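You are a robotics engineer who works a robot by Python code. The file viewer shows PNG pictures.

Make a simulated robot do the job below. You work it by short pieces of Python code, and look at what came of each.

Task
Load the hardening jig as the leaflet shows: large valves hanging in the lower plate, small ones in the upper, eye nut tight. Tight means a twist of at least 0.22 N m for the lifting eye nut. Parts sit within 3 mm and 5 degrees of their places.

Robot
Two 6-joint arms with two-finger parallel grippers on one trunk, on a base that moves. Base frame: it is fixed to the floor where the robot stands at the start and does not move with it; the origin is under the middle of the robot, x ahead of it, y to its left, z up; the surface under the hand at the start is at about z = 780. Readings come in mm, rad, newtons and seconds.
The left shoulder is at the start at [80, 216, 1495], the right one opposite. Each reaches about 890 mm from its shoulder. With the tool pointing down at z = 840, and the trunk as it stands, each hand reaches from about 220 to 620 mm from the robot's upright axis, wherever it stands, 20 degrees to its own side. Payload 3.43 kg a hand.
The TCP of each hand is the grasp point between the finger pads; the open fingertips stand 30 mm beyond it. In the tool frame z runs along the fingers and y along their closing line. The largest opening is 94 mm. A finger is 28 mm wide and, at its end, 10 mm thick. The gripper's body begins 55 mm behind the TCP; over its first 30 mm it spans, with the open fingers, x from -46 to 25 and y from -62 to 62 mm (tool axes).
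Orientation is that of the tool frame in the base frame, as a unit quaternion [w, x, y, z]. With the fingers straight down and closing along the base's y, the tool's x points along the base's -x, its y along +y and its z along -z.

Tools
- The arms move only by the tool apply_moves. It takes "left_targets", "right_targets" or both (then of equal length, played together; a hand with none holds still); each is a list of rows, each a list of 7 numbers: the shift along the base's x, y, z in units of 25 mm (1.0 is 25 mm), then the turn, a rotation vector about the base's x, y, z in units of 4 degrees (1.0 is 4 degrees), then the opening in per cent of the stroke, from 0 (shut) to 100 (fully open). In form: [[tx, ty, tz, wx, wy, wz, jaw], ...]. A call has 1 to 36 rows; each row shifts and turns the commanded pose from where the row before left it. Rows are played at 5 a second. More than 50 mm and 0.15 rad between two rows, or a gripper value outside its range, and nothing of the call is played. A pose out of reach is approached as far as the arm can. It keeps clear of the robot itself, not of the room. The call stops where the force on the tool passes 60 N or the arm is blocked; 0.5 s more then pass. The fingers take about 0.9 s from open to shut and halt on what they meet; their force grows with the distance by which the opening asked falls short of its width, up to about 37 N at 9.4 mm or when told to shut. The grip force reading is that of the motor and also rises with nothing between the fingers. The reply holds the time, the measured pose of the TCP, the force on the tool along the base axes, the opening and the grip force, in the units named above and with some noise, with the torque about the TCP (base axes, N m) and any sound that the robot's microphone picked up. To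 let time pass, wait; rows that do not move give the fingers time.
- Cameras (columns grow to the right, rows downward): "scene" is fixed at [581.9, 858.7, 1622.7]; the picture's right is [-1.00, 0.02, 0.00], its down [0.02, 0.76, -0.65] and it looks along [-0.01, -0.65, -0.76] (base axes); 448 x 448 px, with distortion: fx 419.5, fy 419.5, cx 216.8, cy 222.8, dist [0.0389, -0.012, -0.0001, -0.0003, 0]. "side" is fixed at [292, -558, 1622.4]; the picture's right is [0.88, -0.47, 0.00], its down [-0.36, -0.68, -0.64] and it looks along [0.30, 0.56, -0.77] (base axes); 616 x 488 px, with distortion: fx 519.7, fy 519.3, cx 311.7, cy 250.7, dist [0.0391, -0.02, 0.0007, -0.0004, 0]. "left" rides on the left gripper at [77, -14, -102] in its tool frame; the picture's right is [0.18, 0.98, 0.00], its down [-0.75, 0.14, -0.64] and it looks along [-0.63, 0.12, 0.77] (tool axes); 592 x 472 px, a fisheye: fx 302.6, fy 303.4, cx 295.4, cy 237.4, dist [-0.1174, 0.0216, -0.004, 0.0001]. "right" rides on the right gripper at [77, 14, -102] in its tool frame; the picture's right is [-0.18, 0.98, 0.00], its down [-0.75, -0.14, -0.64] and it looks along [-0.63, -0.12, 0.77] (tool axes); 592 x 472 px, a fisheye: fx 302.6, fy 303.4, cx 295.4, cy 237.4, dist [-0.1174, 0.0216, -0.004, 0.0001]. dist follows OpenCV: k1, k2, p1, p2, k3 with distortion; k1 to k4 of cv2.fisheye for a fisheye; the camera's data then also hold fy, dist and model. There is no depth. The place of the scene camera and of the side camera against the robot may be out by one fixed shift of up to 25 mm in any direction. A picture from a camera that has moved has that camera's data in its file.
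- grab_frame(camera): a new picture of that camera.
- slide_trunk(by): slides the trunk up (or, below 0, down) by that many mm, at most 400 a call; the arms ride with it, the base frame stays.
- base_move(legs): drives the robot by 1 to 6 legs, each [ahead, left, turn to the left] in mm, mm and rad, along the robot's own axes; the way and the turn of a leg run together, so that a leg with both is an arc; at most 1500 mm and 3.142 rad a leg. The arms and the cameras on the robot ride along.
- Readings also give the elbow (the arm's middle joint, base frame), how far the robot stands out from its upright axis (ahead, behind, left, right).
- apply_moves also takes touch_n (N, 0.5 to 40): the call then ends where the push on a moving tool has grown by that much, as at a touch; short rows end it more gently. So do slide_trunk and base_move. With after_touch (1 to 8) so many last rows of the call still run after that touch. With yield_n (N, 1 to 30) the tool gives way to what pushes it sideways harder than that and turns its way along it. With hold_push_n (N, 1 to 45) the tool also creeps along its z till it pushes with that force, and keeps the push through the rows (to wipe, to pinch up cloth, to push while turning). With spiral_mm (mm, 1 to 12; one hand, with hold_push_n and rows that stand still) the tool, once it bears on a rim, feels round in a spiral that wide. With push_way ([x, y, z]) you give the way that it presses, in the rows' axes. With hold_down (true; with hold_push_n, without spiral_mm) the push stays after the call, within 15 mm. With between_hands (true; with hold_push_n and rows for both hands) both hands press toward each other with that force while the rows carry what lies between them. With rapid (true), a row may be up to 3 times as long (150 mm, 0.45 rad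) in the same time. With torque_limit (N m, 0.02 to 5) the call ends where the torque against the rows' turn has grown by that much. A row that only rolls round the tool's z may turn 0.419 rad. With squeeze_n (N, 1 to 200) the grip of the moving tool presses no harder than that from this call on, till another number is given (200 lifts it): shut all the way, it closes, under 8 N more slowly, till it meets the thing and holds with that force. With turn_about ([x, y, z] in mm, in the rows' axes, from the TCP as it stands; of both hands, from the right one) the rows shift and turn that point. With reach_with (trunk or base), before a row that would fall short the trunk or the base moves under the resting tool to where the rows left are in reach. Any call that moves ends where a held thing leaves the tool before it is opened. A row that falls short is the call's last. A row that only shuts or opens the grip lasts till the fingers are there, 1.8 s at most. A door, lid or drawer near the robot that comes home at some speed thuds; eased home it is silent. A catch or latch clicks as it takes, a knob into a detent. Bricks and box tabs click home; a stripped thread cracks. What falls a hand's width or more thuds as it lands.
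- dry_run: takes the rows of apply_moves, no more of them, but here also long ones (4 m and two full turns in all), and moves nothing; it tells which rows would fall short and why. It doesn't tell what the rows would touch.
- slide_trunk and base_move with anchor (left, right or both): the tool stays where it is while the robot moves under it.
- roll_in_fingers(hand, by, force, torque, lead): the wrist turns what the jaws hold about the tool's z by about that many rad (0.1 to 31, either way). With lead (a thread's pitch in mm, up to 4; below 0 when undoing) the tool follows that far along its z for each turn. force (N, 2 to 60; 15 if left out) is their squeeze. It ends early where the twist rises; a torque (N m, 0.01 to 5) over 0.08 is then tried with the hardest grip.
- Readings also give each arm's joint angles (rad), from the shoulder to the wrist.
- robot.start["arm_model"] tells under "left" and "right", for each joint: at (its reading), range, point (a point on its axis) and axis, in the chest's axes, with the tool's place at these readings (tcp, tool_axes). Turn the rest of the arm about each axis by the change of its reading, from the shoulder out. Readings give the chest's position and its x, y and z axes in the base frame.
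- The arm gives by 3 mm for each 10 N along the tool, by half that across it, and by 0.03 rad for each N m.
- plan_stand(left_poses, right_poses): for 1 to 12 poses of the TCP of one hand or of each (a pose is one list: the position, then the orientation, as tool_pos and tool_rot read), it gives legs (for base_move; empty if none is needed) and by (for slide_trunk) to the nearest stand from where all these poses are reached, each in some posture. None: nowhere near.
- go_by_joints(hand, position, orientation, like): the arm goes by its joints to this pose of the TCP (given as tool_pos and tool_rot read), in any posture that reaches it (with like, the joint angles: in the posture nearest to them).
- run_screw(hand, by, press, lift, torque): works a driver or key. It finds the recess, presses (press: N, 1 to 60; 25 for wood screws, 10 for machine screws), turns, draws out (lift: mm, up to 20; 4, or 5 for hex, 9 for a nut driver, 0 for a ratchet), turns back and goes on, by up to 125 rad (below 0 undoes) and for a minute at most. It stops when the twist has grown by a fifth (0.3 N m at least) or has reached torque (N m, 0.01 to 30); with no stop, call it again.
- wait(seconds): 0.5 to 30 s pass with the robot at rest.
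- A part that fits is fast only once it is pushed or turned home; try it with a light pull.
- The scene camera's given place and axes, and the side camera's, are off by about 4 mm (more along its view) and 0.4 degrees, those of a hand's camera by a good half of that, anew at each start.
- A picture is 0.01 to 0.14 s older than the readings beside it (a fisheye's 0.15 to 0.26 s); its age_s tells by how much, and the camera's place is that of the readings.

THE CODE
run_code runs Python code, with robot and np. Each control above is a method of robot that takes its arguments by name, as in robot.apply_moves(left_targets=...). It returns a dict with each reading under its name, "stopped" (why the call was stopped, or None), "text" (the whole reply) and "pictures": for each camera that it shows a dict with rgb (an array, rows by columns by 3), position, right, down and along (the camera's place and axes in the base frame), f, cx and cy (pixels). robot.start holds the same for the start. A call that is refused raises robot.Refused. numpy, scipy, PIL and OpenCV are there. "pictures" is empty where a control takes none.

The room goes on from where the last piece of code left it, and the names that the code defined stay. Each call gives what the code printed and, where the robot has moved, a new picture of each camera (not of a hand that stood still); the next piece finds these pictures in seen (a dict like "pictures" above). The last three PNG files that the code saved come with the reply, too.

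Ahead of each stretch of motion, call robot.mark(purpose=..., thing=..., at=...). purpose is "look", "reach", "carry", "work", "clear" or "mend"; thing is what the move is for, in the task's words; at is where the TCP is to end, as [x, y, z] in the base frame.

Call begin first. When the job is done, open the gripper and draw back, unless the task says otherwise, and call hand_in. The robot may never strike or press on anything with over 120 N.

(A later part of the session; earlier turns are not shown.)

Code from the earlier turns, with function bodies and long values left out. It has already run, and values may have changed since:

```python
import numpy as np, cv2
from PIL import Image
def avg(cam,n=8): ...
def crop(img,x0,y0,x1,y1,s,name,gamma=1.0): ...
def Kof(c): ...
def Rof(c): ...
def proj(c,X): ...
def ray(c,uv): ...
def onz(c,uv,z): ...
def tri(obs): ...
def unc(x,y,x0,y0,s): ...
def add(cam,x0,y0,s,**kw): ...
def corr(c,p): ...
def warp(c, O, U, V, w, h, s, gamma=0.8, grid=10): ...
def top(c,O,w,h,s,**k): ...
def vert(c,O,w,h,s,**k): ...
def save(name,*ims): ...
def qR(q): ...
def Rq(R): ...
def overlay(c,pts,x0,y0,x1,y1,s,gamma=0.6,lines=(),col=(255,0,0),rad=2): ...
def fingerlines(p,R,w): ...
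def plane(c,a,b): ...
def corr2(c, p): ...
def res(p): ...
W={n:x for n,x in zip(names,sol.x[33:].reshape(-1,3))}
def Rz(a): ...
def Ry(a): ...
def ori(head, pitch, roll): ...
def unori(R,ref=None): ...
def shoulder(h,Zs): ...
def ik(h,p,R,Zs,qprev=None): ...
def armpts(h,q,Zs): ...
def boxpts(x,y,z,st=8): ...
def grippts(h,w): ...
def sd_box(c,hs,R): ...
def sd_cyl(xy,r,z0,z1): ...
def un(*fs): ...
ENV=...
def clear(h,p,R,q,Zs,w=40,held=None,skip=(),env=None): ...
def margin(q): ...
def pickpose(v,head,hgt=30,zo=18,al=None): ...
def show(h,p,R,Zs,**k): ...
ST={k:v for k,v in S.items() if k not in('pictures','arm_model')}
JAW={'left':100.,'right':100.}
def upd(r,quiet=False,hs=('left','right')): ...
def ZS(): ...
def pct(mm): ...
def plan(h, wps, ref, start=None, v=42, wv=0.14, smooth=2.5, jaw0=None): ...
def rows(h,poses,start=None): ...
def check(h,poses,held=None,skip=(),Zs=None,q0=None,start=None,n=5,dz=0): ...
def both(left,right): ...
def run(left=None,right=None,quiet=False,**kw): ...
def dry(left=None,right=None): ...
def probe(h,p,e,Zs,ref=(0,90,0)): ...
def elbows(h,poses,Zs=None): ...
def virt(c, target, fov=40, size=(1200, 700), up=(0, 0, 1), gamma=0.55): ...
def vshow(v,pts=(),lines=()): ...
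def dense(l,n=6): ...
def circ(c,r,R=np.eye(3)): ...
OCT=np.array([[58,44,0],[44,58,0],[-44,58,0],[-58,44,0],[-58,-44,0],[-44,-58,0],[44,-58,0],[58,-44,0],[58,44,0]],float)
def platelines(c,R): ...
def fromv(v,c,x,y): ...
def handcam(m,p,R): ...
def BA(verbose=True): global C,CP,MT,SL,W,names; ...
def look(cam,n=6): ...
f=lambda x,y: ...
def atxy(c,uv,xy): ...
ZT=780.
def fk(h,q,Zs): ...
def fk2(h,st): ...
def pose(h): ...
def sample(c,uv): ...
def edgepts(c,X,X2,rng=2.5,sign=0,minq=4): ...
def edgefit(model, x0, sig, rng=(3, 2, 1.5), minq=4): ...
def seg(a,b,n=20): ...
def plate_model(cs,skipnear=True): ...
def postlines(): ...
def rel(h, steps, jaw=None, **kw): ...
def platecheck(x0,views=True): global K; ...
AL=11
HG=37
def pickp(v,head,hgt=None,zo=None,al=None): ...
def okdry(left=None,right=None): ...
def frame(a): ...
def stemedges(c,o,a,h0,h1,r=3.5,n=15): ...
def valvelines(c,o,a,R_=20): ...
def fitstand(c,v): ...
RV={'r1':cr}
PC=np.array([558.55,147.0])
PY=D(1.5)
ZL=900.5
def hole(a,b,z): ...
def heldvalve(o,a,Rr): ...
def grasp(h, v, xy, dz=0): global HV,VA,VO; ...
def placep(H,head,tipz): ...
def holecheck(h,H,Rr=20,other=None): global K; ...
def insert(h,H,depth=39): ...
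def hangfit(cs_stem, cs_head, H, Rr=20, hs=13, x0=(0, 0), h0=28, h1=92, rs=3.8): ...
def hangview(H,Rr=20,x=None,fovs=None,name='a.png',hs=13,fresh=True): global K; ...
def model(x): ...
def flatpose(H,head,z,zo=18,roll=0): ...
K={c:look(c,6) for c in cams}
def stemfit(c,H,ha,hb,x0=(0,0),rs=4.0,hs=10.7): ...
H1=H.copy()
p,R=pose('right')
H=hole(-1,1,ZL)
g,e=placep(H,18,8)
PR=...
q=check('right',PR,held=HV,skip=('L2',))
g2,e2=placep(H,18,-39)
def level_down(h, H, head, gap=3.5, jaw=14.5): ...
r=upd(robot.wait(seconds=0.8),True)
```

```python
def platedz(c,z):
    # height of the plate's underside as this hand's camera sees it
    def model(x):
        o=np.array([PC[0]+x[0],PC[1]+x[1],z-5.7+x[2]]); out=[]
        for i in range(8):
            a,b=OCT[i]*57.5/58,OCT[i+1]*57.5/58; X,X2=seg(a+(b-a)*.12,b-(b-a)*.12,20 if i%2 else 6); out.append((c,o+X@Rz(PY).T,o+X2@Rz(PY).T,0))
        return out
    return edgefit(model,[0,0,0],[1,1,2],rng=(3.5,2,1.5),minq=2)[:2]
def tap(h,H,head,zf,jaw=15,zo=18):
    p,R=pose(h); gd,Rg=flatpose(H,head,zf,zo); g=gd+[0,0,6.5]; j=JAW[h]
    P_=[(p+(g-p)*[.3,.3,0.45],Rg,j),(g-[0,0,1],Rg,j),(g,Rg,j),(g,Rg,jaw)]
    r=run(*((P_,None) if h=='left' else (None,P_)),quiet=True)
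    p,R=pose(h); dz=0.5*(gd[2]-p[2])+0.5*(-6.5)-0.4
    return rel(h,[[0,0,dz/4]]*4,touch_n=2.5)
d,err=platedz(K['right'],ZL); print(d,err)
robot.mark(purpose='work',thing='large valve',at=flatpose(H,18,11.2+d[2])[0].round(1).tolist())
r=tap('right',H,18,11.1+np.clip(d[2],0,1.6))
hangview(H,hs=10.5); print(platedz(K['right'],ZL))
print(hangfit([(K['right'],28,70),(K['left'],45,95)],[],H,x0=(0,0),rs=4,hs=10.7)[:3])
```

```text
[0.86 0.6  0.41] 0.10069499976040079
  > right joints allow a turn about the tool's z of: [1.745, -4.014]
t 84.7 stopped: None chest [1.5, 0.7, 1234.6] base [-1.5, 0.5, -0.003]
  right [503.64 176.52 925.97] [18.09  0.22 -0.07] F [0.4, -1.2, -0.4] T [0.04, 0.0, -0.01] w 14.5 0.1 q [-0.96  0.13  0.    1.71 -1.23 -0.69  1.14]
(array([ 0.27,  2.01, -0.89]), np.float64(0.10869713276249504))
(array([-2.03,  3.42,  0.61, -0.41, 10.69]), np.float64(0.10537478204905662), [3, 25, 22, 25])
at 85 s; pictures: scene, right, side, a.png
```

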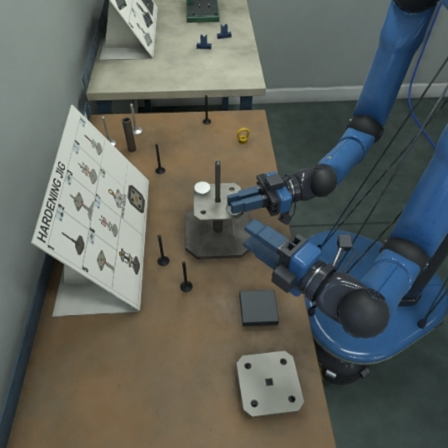

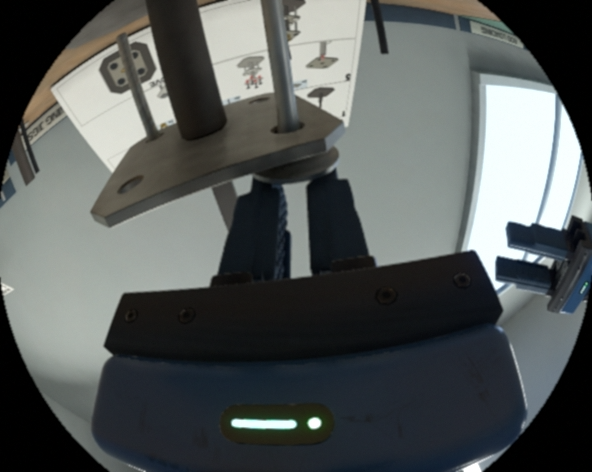

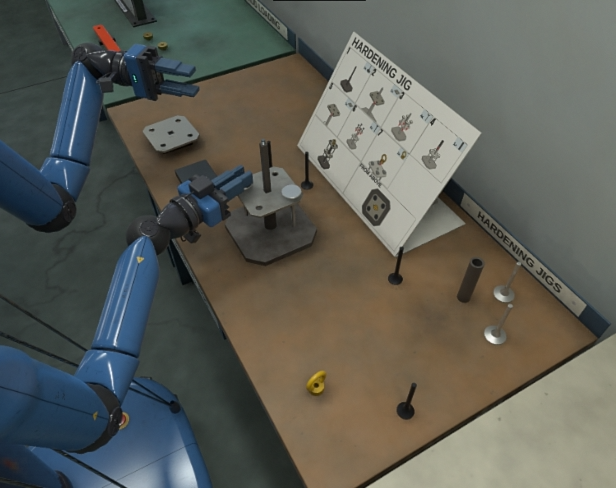

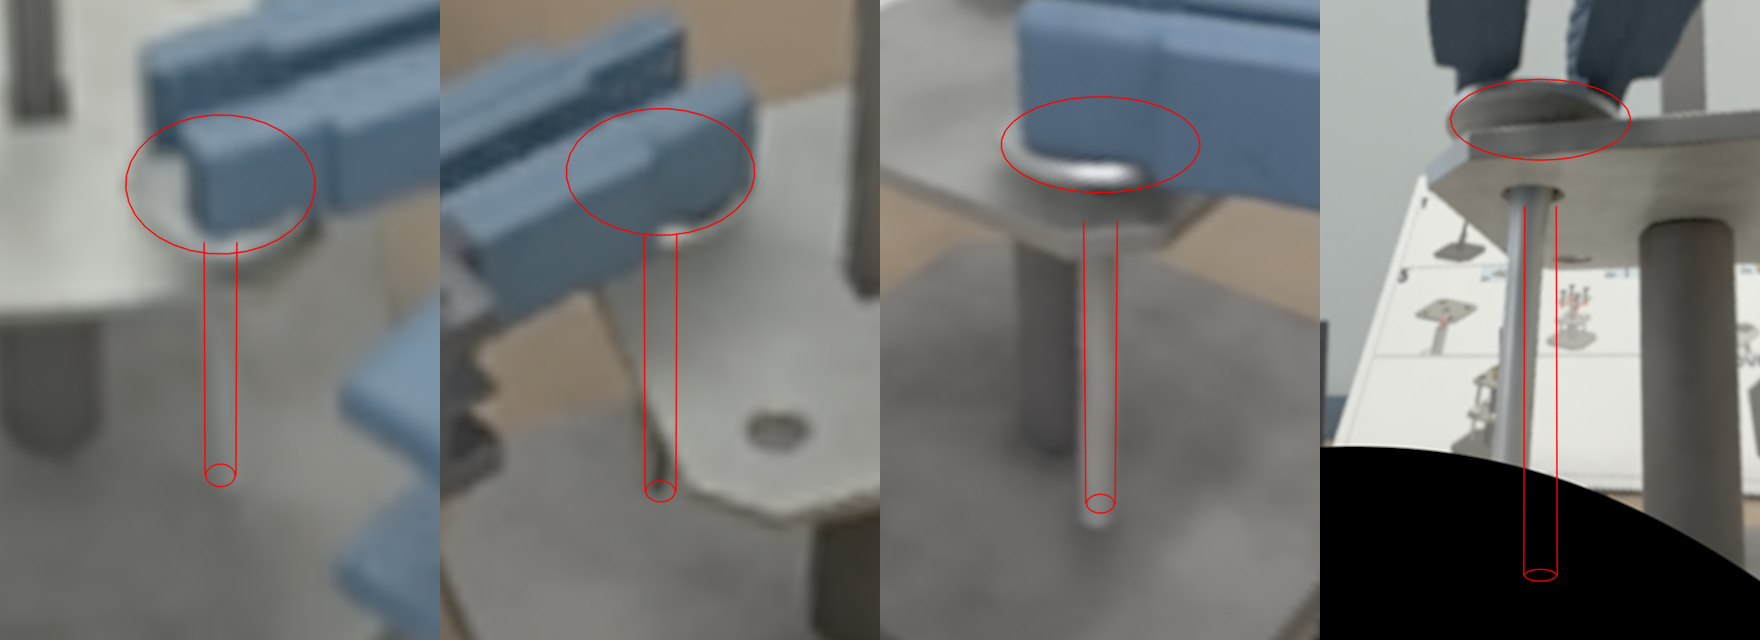

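```python
p,R=pose('right')
v=virt(K['right'],H+[0,0,8],fov=34,size=(900,600),gamma=.5)
v2=virt(K['left'],H+[0,0,12],fov=14,size=(800,600),gamma=.9)
L_=fingerlines(p,R,14.5)
Image.fromarray(np.vstack([np.hstack([vshow(v),vshow(v2)]),np.hstack([vshow(v,lines=L_),vshow(v2,lines=L_)])])).save('a.png')
```

```text
at 85 s; pictures: a.png
```

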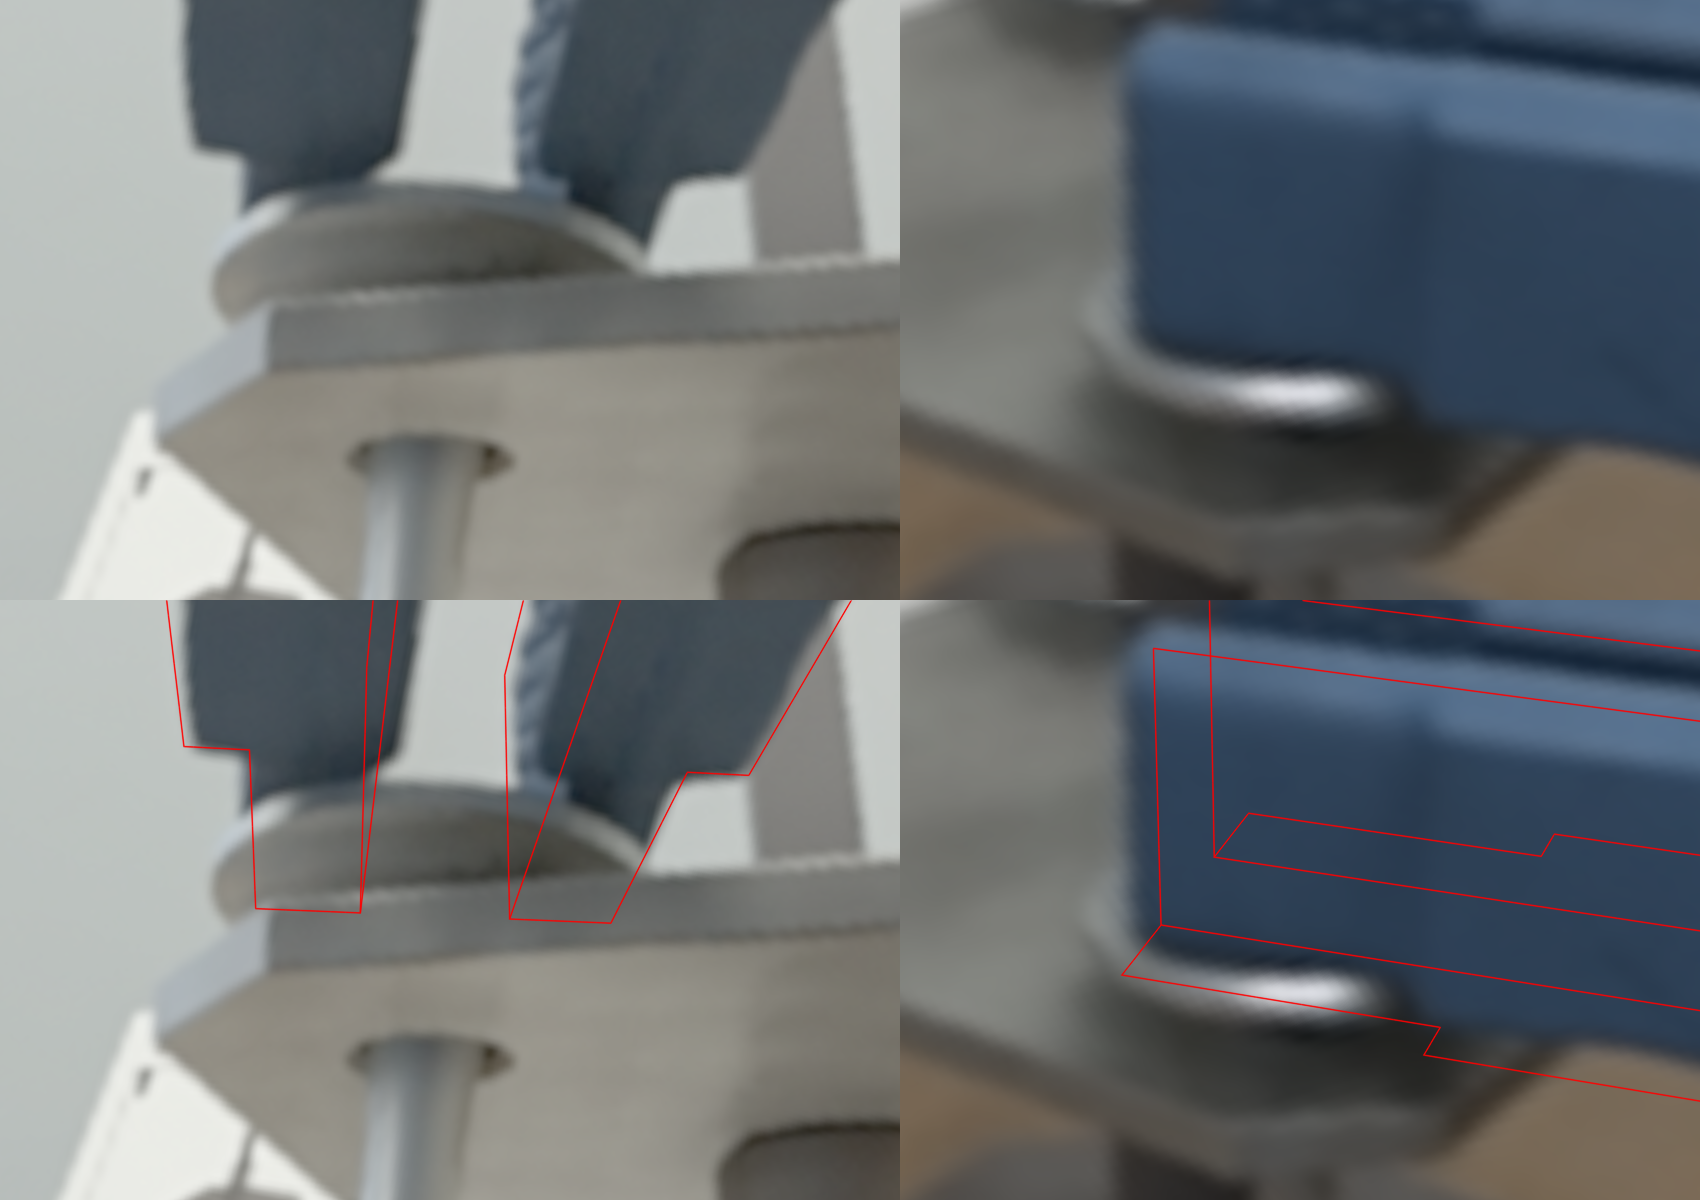

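```python
r=rel('right',[[-1.9,0.4,-0.6],[0,0,-0.9],[0,0,-0.8]],touch_n=2.5)
hangview(H,hs=10.5); print(platedz(K['right'],ZL))
print(hangfit([(K['right'],28,70),(K['left'],45,95)],[],H,x0=(0,0),rs=4,hs=10.7)[:3])
```

```text
t 85.7 stopped: stopped in row 2 (right hand): the force on the tool changed by as much as was asked; the commanded pose now lies on the row's line, as far along as the tool got chest [1.4, 0.6, 1234.6] base [-1.5, 0.5, -0.003]
  right [503.08 175.78 925.69] [18.14  0.22 -0.04] F [0.3, 0.7, 1.8] T [0.0, 0.0, 0.01] w 14.5 0.0 q [-0.96  0.13  0.    1.71 -1.23 -0.69  1.15]
  > stopped in row 2 (right hand): the force on the tool changed by as much as was asked; the commanded pose now lies on the row's line, as far along as the tool got
(array([0.74, 0.15, 0.53]), np.float64(0.1661503563557102))
(array([-0.12,  0.07,  0.5 , -0.09, 10.71]), np.float64(0.24017257681532397), [25, 18, 23, 25])
at 86 s; pictures: scene, right, side, a.png
```

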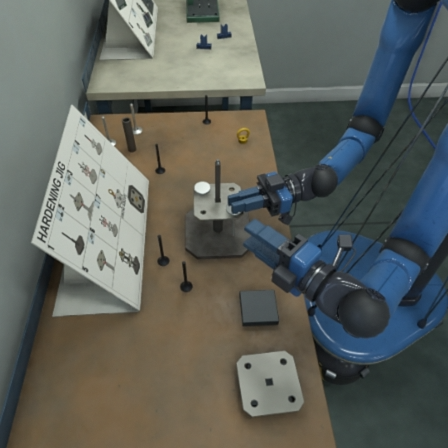

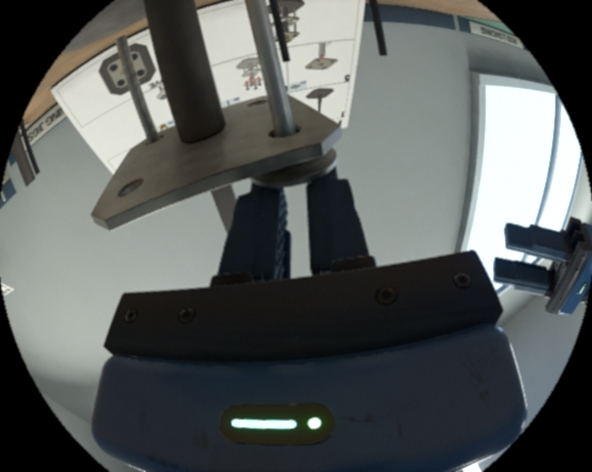

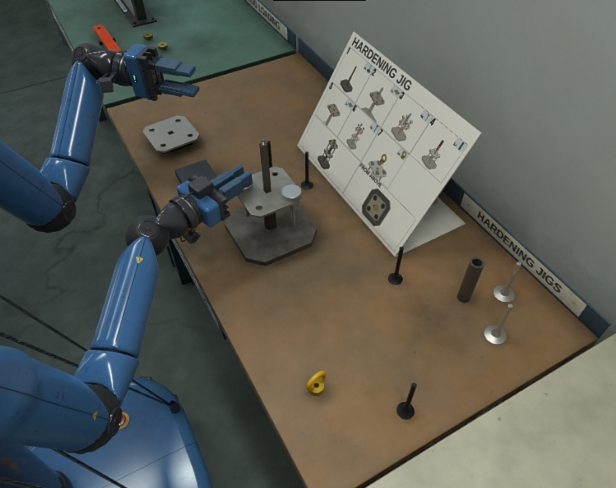

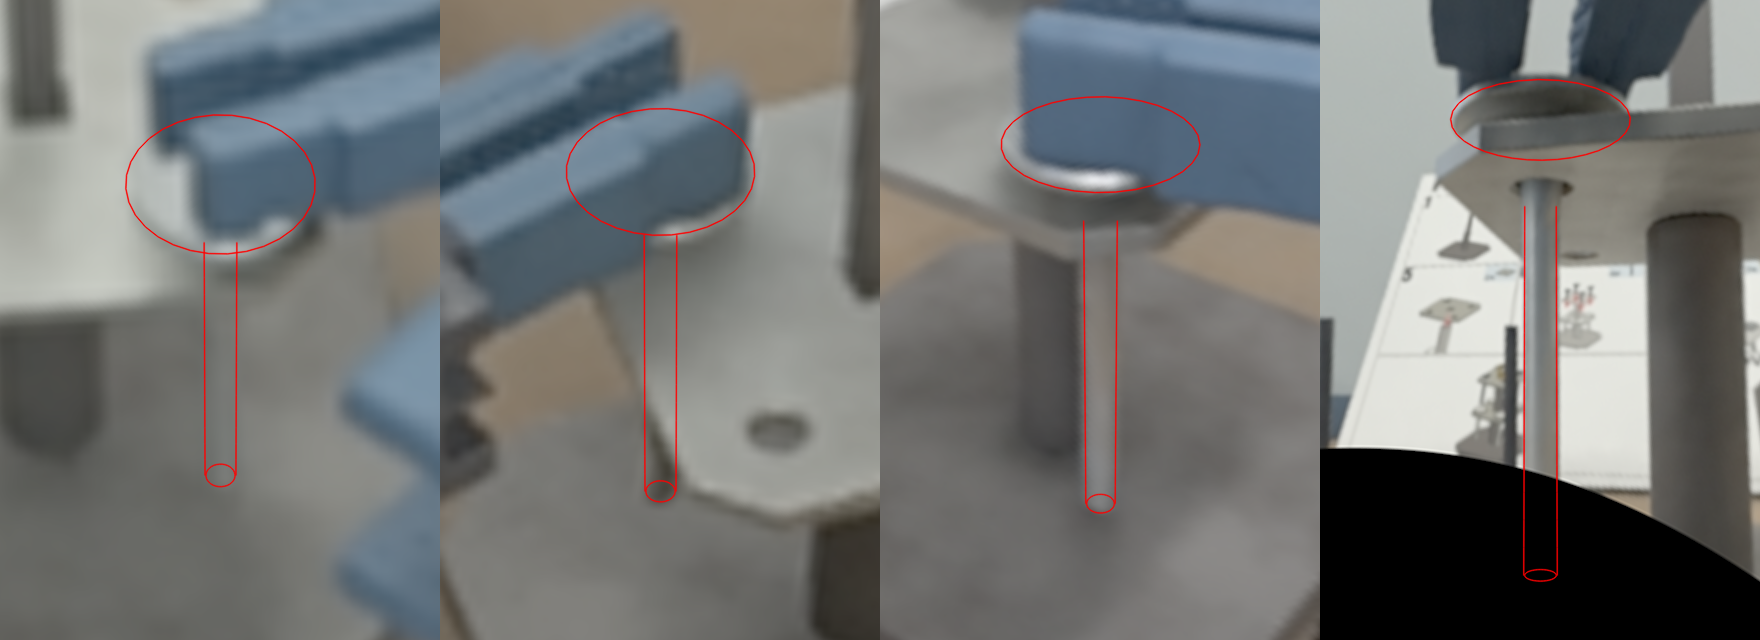

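```python
H2=H.copy(); ENV.pop('L2'); ENV['h2']=un(sd_cyl(H,20,905,911.3),sd_cyl(H,5,812,911))
p,R=pose('right')
g=pickp('L3',-29); e=(-29,AL,-180)
PR=plan('right',[(p+[-3,-1,22],(18,0,0),15,12),([478,150,975],(14,2,-12),20,25),([560,-40,1020],(-8,8,-80),28),(g+ori(*e)@[110,-4,-45],(-28,10,-170),36),(g+ori(*e)@[25,0,-24],e,36,30),(g,e,36,14)],(18,0,0),smooth=2)
q=check('right',PR); print(elbows('right',PR)[:,1].max())
def atpick(h,v):
    c=look(h,6); p,R=pose(h); x,err,n=fitstand(c,v); print(x,err,n,W[v+'b'],R.T@(np.array([x[0],x[1],ZT+HG])-p))
    save('b.png',overlay(c,[],150,40,450,300,3,gamma=.9,lines=valvelines(c,[*W[v+'b'][:2],ZT],[0,0,1],20 if v[0]=='L' else 14.5)))
    return c,x
if okdry(None,PR):
    robot.mark(purpose='reach',thing='large valve',at=g.round(1).tolist())
    r=run(None,PR)
    hangview(H,hs=10.7)
    print(hangfit([(K['left'],50,95)],[K['scene'],K['side'],K['left']],H,x0=(0,0),rs=4,hs=10.7)[:3])
    cr,x=atpick('right','L3')
```

```text
right rows 31 margin 0.43 min|q6| 0.56 max dq [0.06 0.05 0.   0.11 0.11 0.07 0.18] end [-0.06  0.64  0.    0.71 -1.57 -0.56 -1.45]
    [(1.8, 'finger', 'h2', 0), (7.9, 'body', 'table', 30), (12.4, 'finger', 'L3', 25), (13.1, 'finger', 'low', 0), (20.6, 'finger', 'table', 30)]
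-147.03505139885917
t 92.4 stopped: None chest [1.7, 0.6, 1234.6] base [-1.5, 0.5, -0.003]
  right [ 800.74 -280.02  819.64] [ -28.87   11.17 -179.94] F [-0.9, -0.4, 0.3] T [0.03, -0.01, 0.03] w 34.5 0.0 q [-0.06  0.63  0.    0.73 -1.54 -0.55 -1.48]
  > right joints allow a turn about the tool's z of: [4.363, -1.396]
(array([ 0.91, -1.32,  0.63, -0.64, 11.25]), np.float64(0.18480185936766386), [25, 25, 32, 32, 31])
[ 815.42 -287.37    3.92] 0.18581395011818894 [15, 15] [ 815.88 -287.47  781.17] [ 0.58 -0.65 16.6 ]
at 92 s; pictures: scene, right, side, a.png, b.png
```

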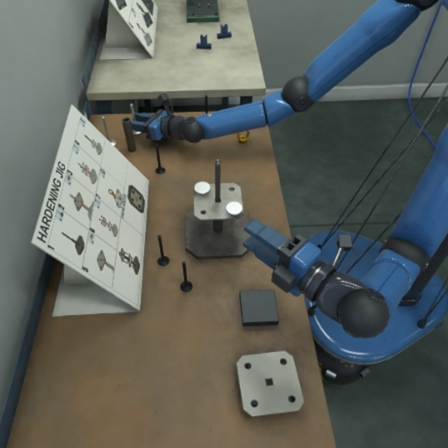

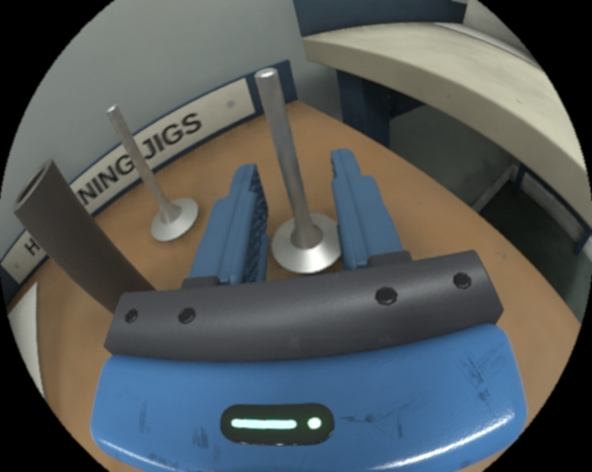

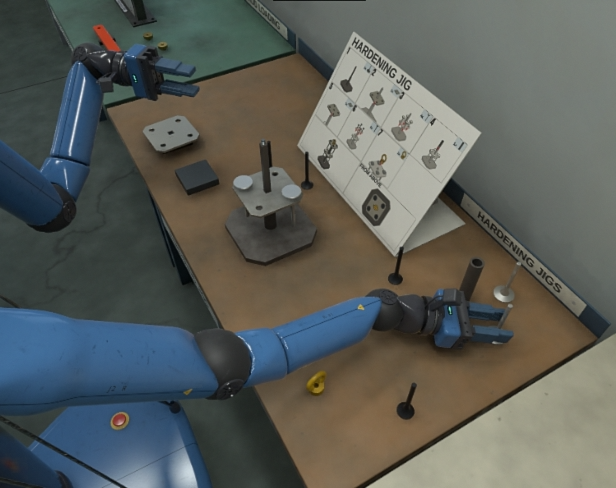

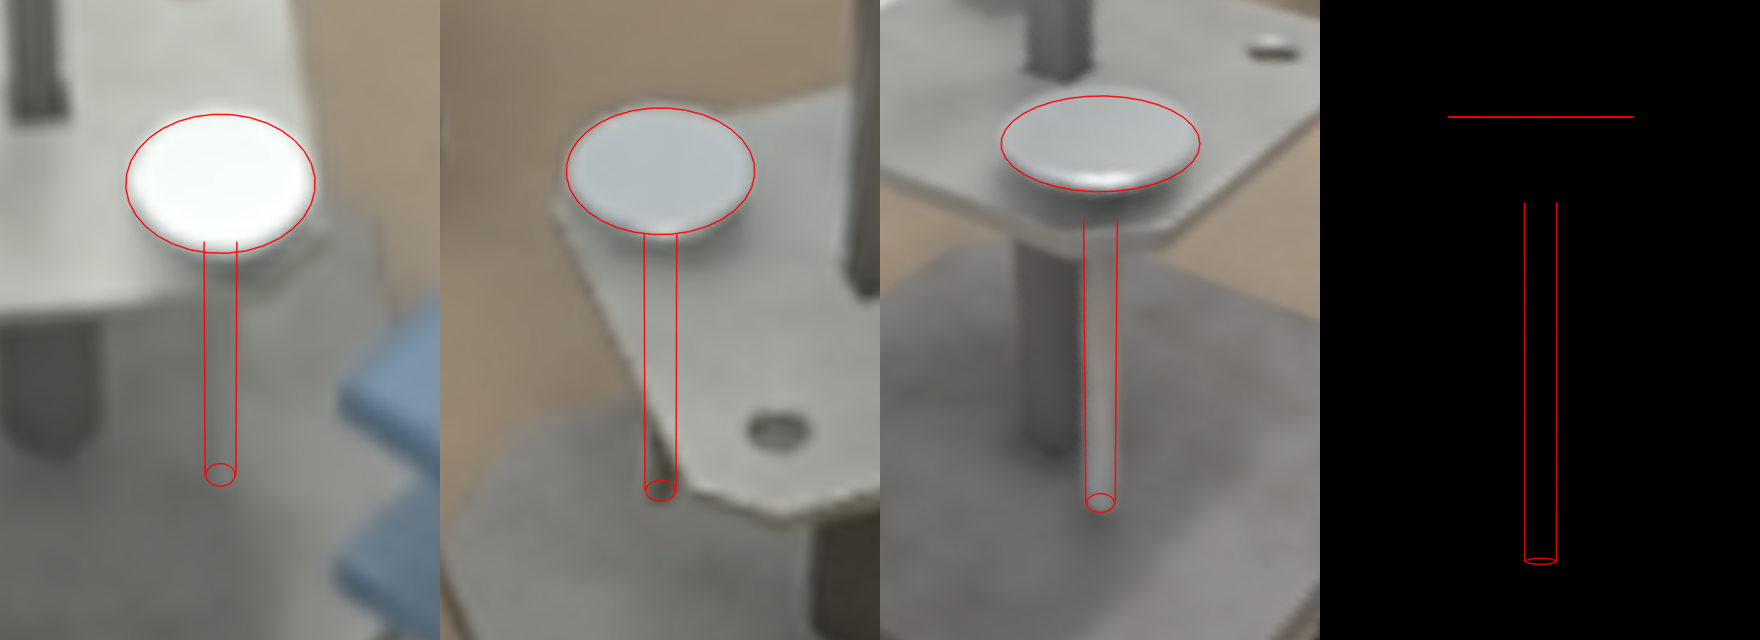

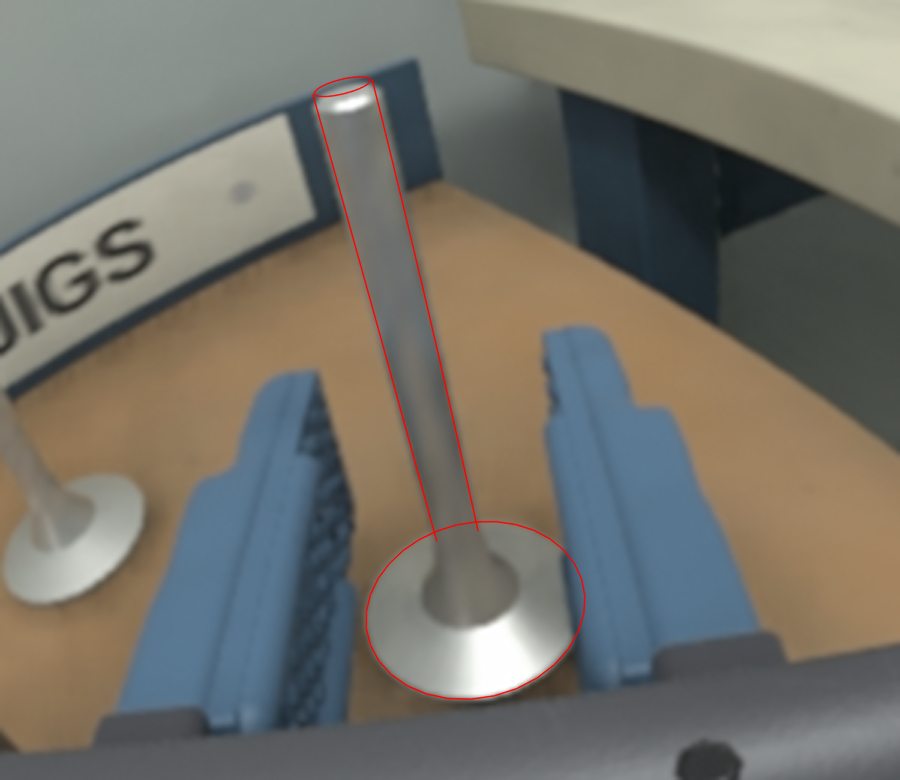

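```python
RV['r3']=cr
r=grasp('right','L3',[815.3,-287.4],dz=0)
p,R=pose('right'); H=hole(-1,-1,ZL); g,e=placep(H,14,8)
PR=plan('right',[(p+[-3,0,60],(-29,AL,-180),0,20),([750,-255,975],(-26,9,-150),0),([560,-40,1020],(-4,2,-60),0),(g+[-3,-14,26],(12,-9,-6),0),(g,e,0,12)],(-29,AL,-180))
q=check('right',PR,held=HV,skip=('L3',)); print(elbows('right',PR)[:,1].max())
g2,e2=placep(H,14,-38); check('right',[(g2,ori(*e2),0),(g2,ori(*e2),48)],skip=('L3',),q0=q,start=PR[-1][:2])
if 4<ST['right_grip_width']<10 and okdry(None,PR):
    robot.mark(purpose='carry',thing='large valve',at=g2.round(1).tolist())
    r=run(None,PR); holecheck('right',H)
```

```text
t 93.7 stopped: None chest [1.8, 0.5, 1234.6] base [-1.5, 0.5, -0.003]
  right [ 801.97 -279.36  820.29] [ -28.91   11.16 -179.96] F [-0.3, 0.6, 0.3] T [-0.02, -0.02, 0.01] w 6.9 37.1 q [-0.06  0.63  0.    0.73 -1.54 -0.55 -1.49]
VO [-35.73   0.    23.69] VA [ 0.98  0.   -0.19]
right rows 31 margin 0.44 min|q6| 0.55 max dq [0.05 0.04 0.   0.14 0.11 0.05 0.19] end [-0.87  0.02  0.    1.84 -1.5  -0.61  1.34]
    [(2.8, 'held', 'table', 0), (8.0, 'held', 'low', 30), (10.5, 'body', 'table', 0), (22.6, 'finger', 'post', 30), (22.8, 'arm', 'nut', 0)]
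-182.3202614806794
right rows 2 margin 0.85 min|q6| 0.61 max dq [0.   0.01 0.   0.13 0.2  0.   0.25] end [-0.87  0.    0.    1.71 -1.7  -0.61  1.59]
    [(6.2, 'finger', 'low', 0), (12.0, 'cam', 'table', 0), (18.0, 'finger', 'h2', 1), (18.9, 'finger', 'post', 1), (34.7, 'finger', 'h1', 0)]
t 100.1 stopped: None chest [1.7, 0.7, 1234.6] base [-1.5, 0.5, -0.003]
  right [507.52 106.48 967.57] [ 13.95 -11.02   0.15] F [-0.2, 0.3, -1.9] T [0.02, 0.05, -0.02] w 6.9 36.6 q [-0.87  0.02  0.    1.84 -1.49 -0.62  1.34]
  > right joints allow a turn about the tool's z of: [1.571, -4.363]
tip-hole [-0.34  0.45  7.17] tilt [-0.18  0.1 ]
at 100 s; pictures: scene, right, side, a.png
```

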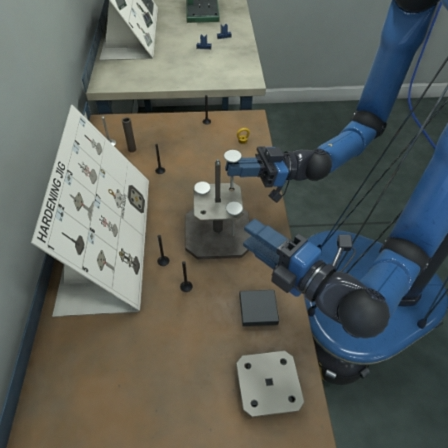

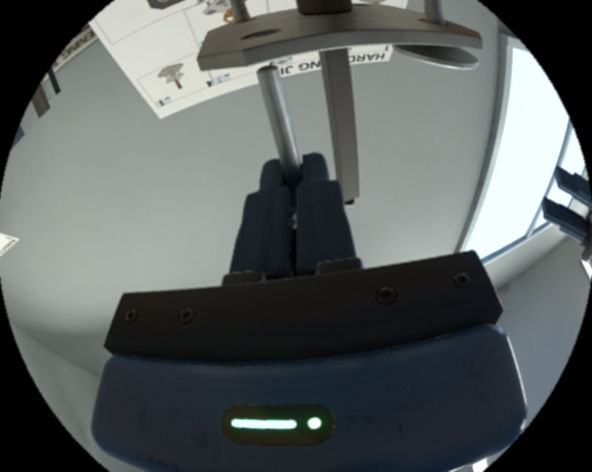

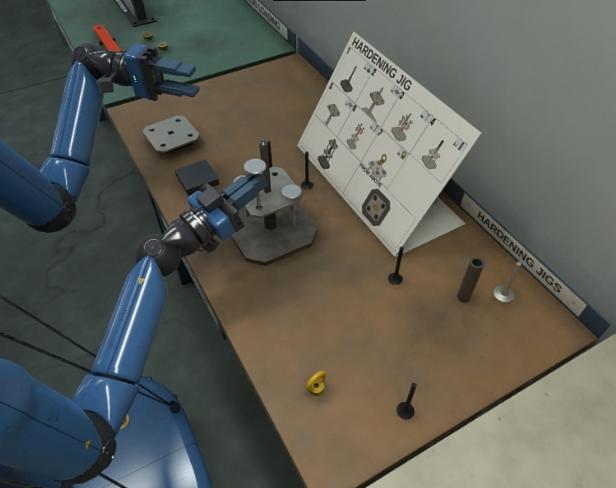

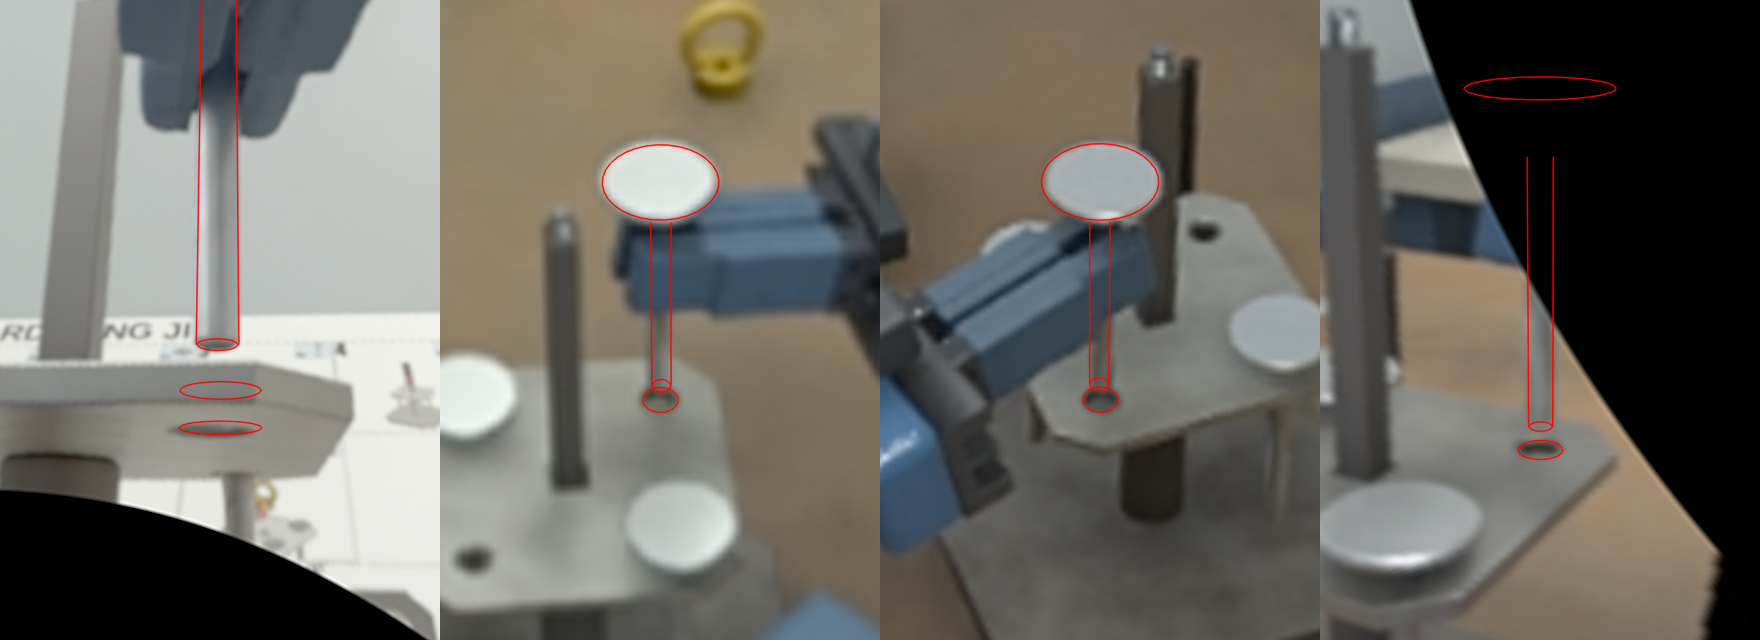

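```python
Hc=H+[-0.2,0.7,0]
r=insert('right',Hc,39)
if not r['stopped']:
    r=level_down('right',Hc,14,gap=3.5)
    r=rel('right',[[0,0,0]]*4,jaw=[25,48,48,48])
    r=upd(robot.wait(seconds=0.6),True)
    hangview(H,hs=10.7)
    print(hangfit([(K['right'],28,70),(K['side'],60,95)],[K['left']],H,x0=(0,0),rs=4,hs=10.7)[:3])
```

```text
t 102.5 stopped: None chest [1.7, 0.7, 1234.6] base [-1.5, 0.5, -0.003]
  right [509.08 106.02 922.42] [ 13.87 -10.93   0.1 ] F [0.3, 0.5, -1.5] T [0.0, 0.02, 0.03] w 6.9 36.8 q [-0.87  0.01  0.    1.72 -1.69 -0.62  1.58]
t 105.0 stopped: None chest [1.7, 0.7, 1234.6] base [-1.5, 0.5, -0.003]
  right [502.99 106.86 917.06] [13.85 -0.16  0.08] F [0.3, 0.8, -1.0] T [-0.02, 0.01, 0.0] w 11.8 2.6 q [-0.89 -0.    0.    1.83 -1.25 -0.68  1.16]
  > right joints allow a turn about the tool's z of: [1.745, -4.189]
t 106.6 stopped: None chest [1.6, 0.7, 1234.6] base [-1.5, 0.5, -0.003]
  right [503.67 106.63 917.28] [13.85 -0.17  0.08] F [0.4, -0.3, -0.1] T [0.02, 0.0, 0.0] w 44.5 0.2 q [-0.88  0.    0.    1.83 -1.25 -0.68  1.16]
(array([-0.56, -1.1 ,  0.44,  1.94, 13.56]), np.float64(0.2861811937040759), [21, 15, 9, 25, 12])
at 107 s; pictures: scene, right, side, a.png
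```

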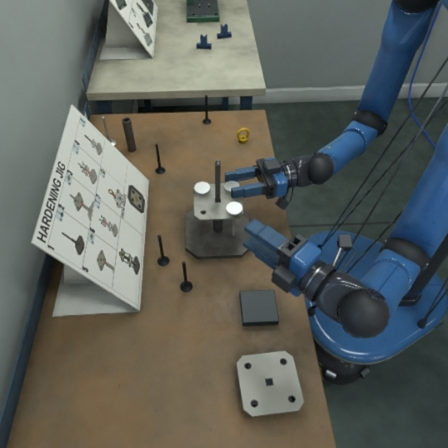

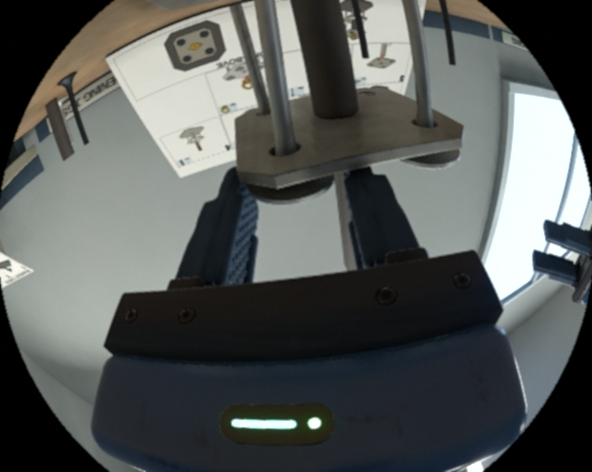

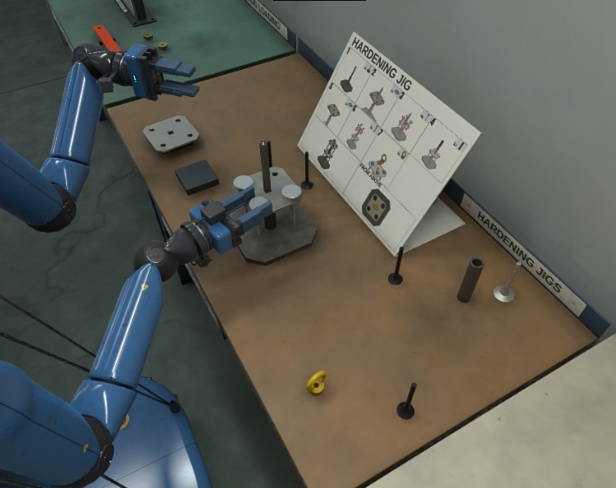

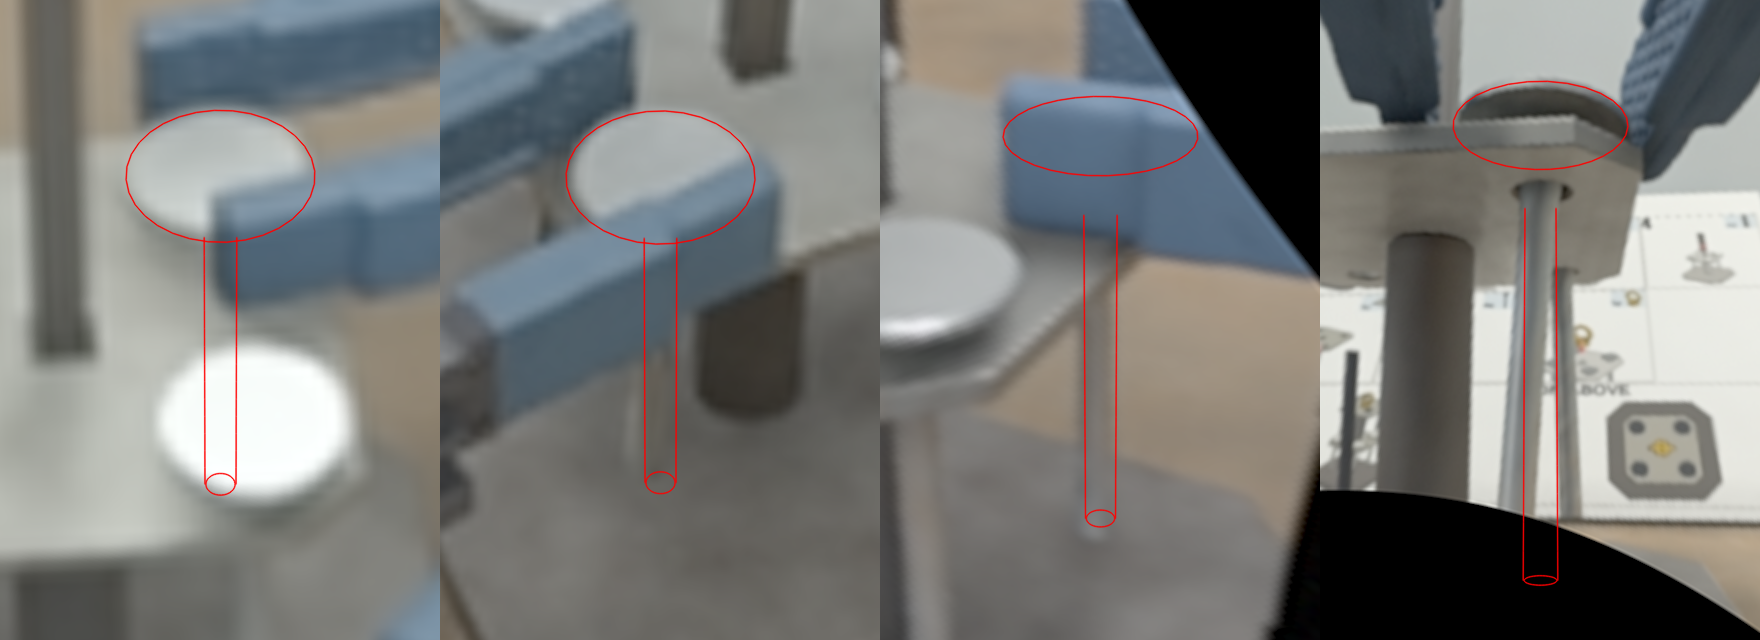

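```python
def tap(h,H,head,zf=10.7,jaw=15,zo=20):
    p,R=pose(h); gd,Rg=flatpose(H,head,zf,zo); g=gd+[0,0,5.5]; j=JAW[h]
    robot.mark(purpose='work',thing='large valve' if H[2]<950 else 'small valve',at=gd.round(1).tolist())
    P_=[(p+(g-p)*[.5,.5,0.5],Rg,j),(g,Rg,j),(g,Rg,jaw)]
    r=run(*((P_,None) if h=='left' else (None,P_)),quiet=True)
    return rel(h,[[0,0,-2.5],[0,0,-1.6],[0,0,-1.1],[0,0,-1],[0,0,-0.9]],touch_n=2.5)
r=tap('right',H,14)
hangview(H,hs=10.7); print(platedz(K['right'],ZL))
print(hangfit([(K['right'],28,70),(K['left'],50,95)],[],H,x0=(0,0),rs=4,hs=10.7)[:3])
```

```text
> right joints allow a turn about the tool's z of: [1.92, -4.014]
t 110.2 stopped: None chest [1.3, 0.5, 1234.6] base [-1.5, 0.5, -0.003]
  right [503.78 104.74 925.05] [14.15 -0.03 -0.35] F [0.3, 0.2, 1.4] T [0.06, -0.02, 0.04] w 13.4 0.0 q [-0.88 -0.    0.    1.85 -1.21 -0.68  1.11]
(array([ 0.12, -0.12,  0.89]), np.float64(0.29708019930728596))
(array([ 0.75, -0.2 ,  0.17, -0.35, 10.71]), np.float64(0.18409724996990953), [25, 25, 25, 25])
at 110 s; pictures: scene, right, side, a.png
```

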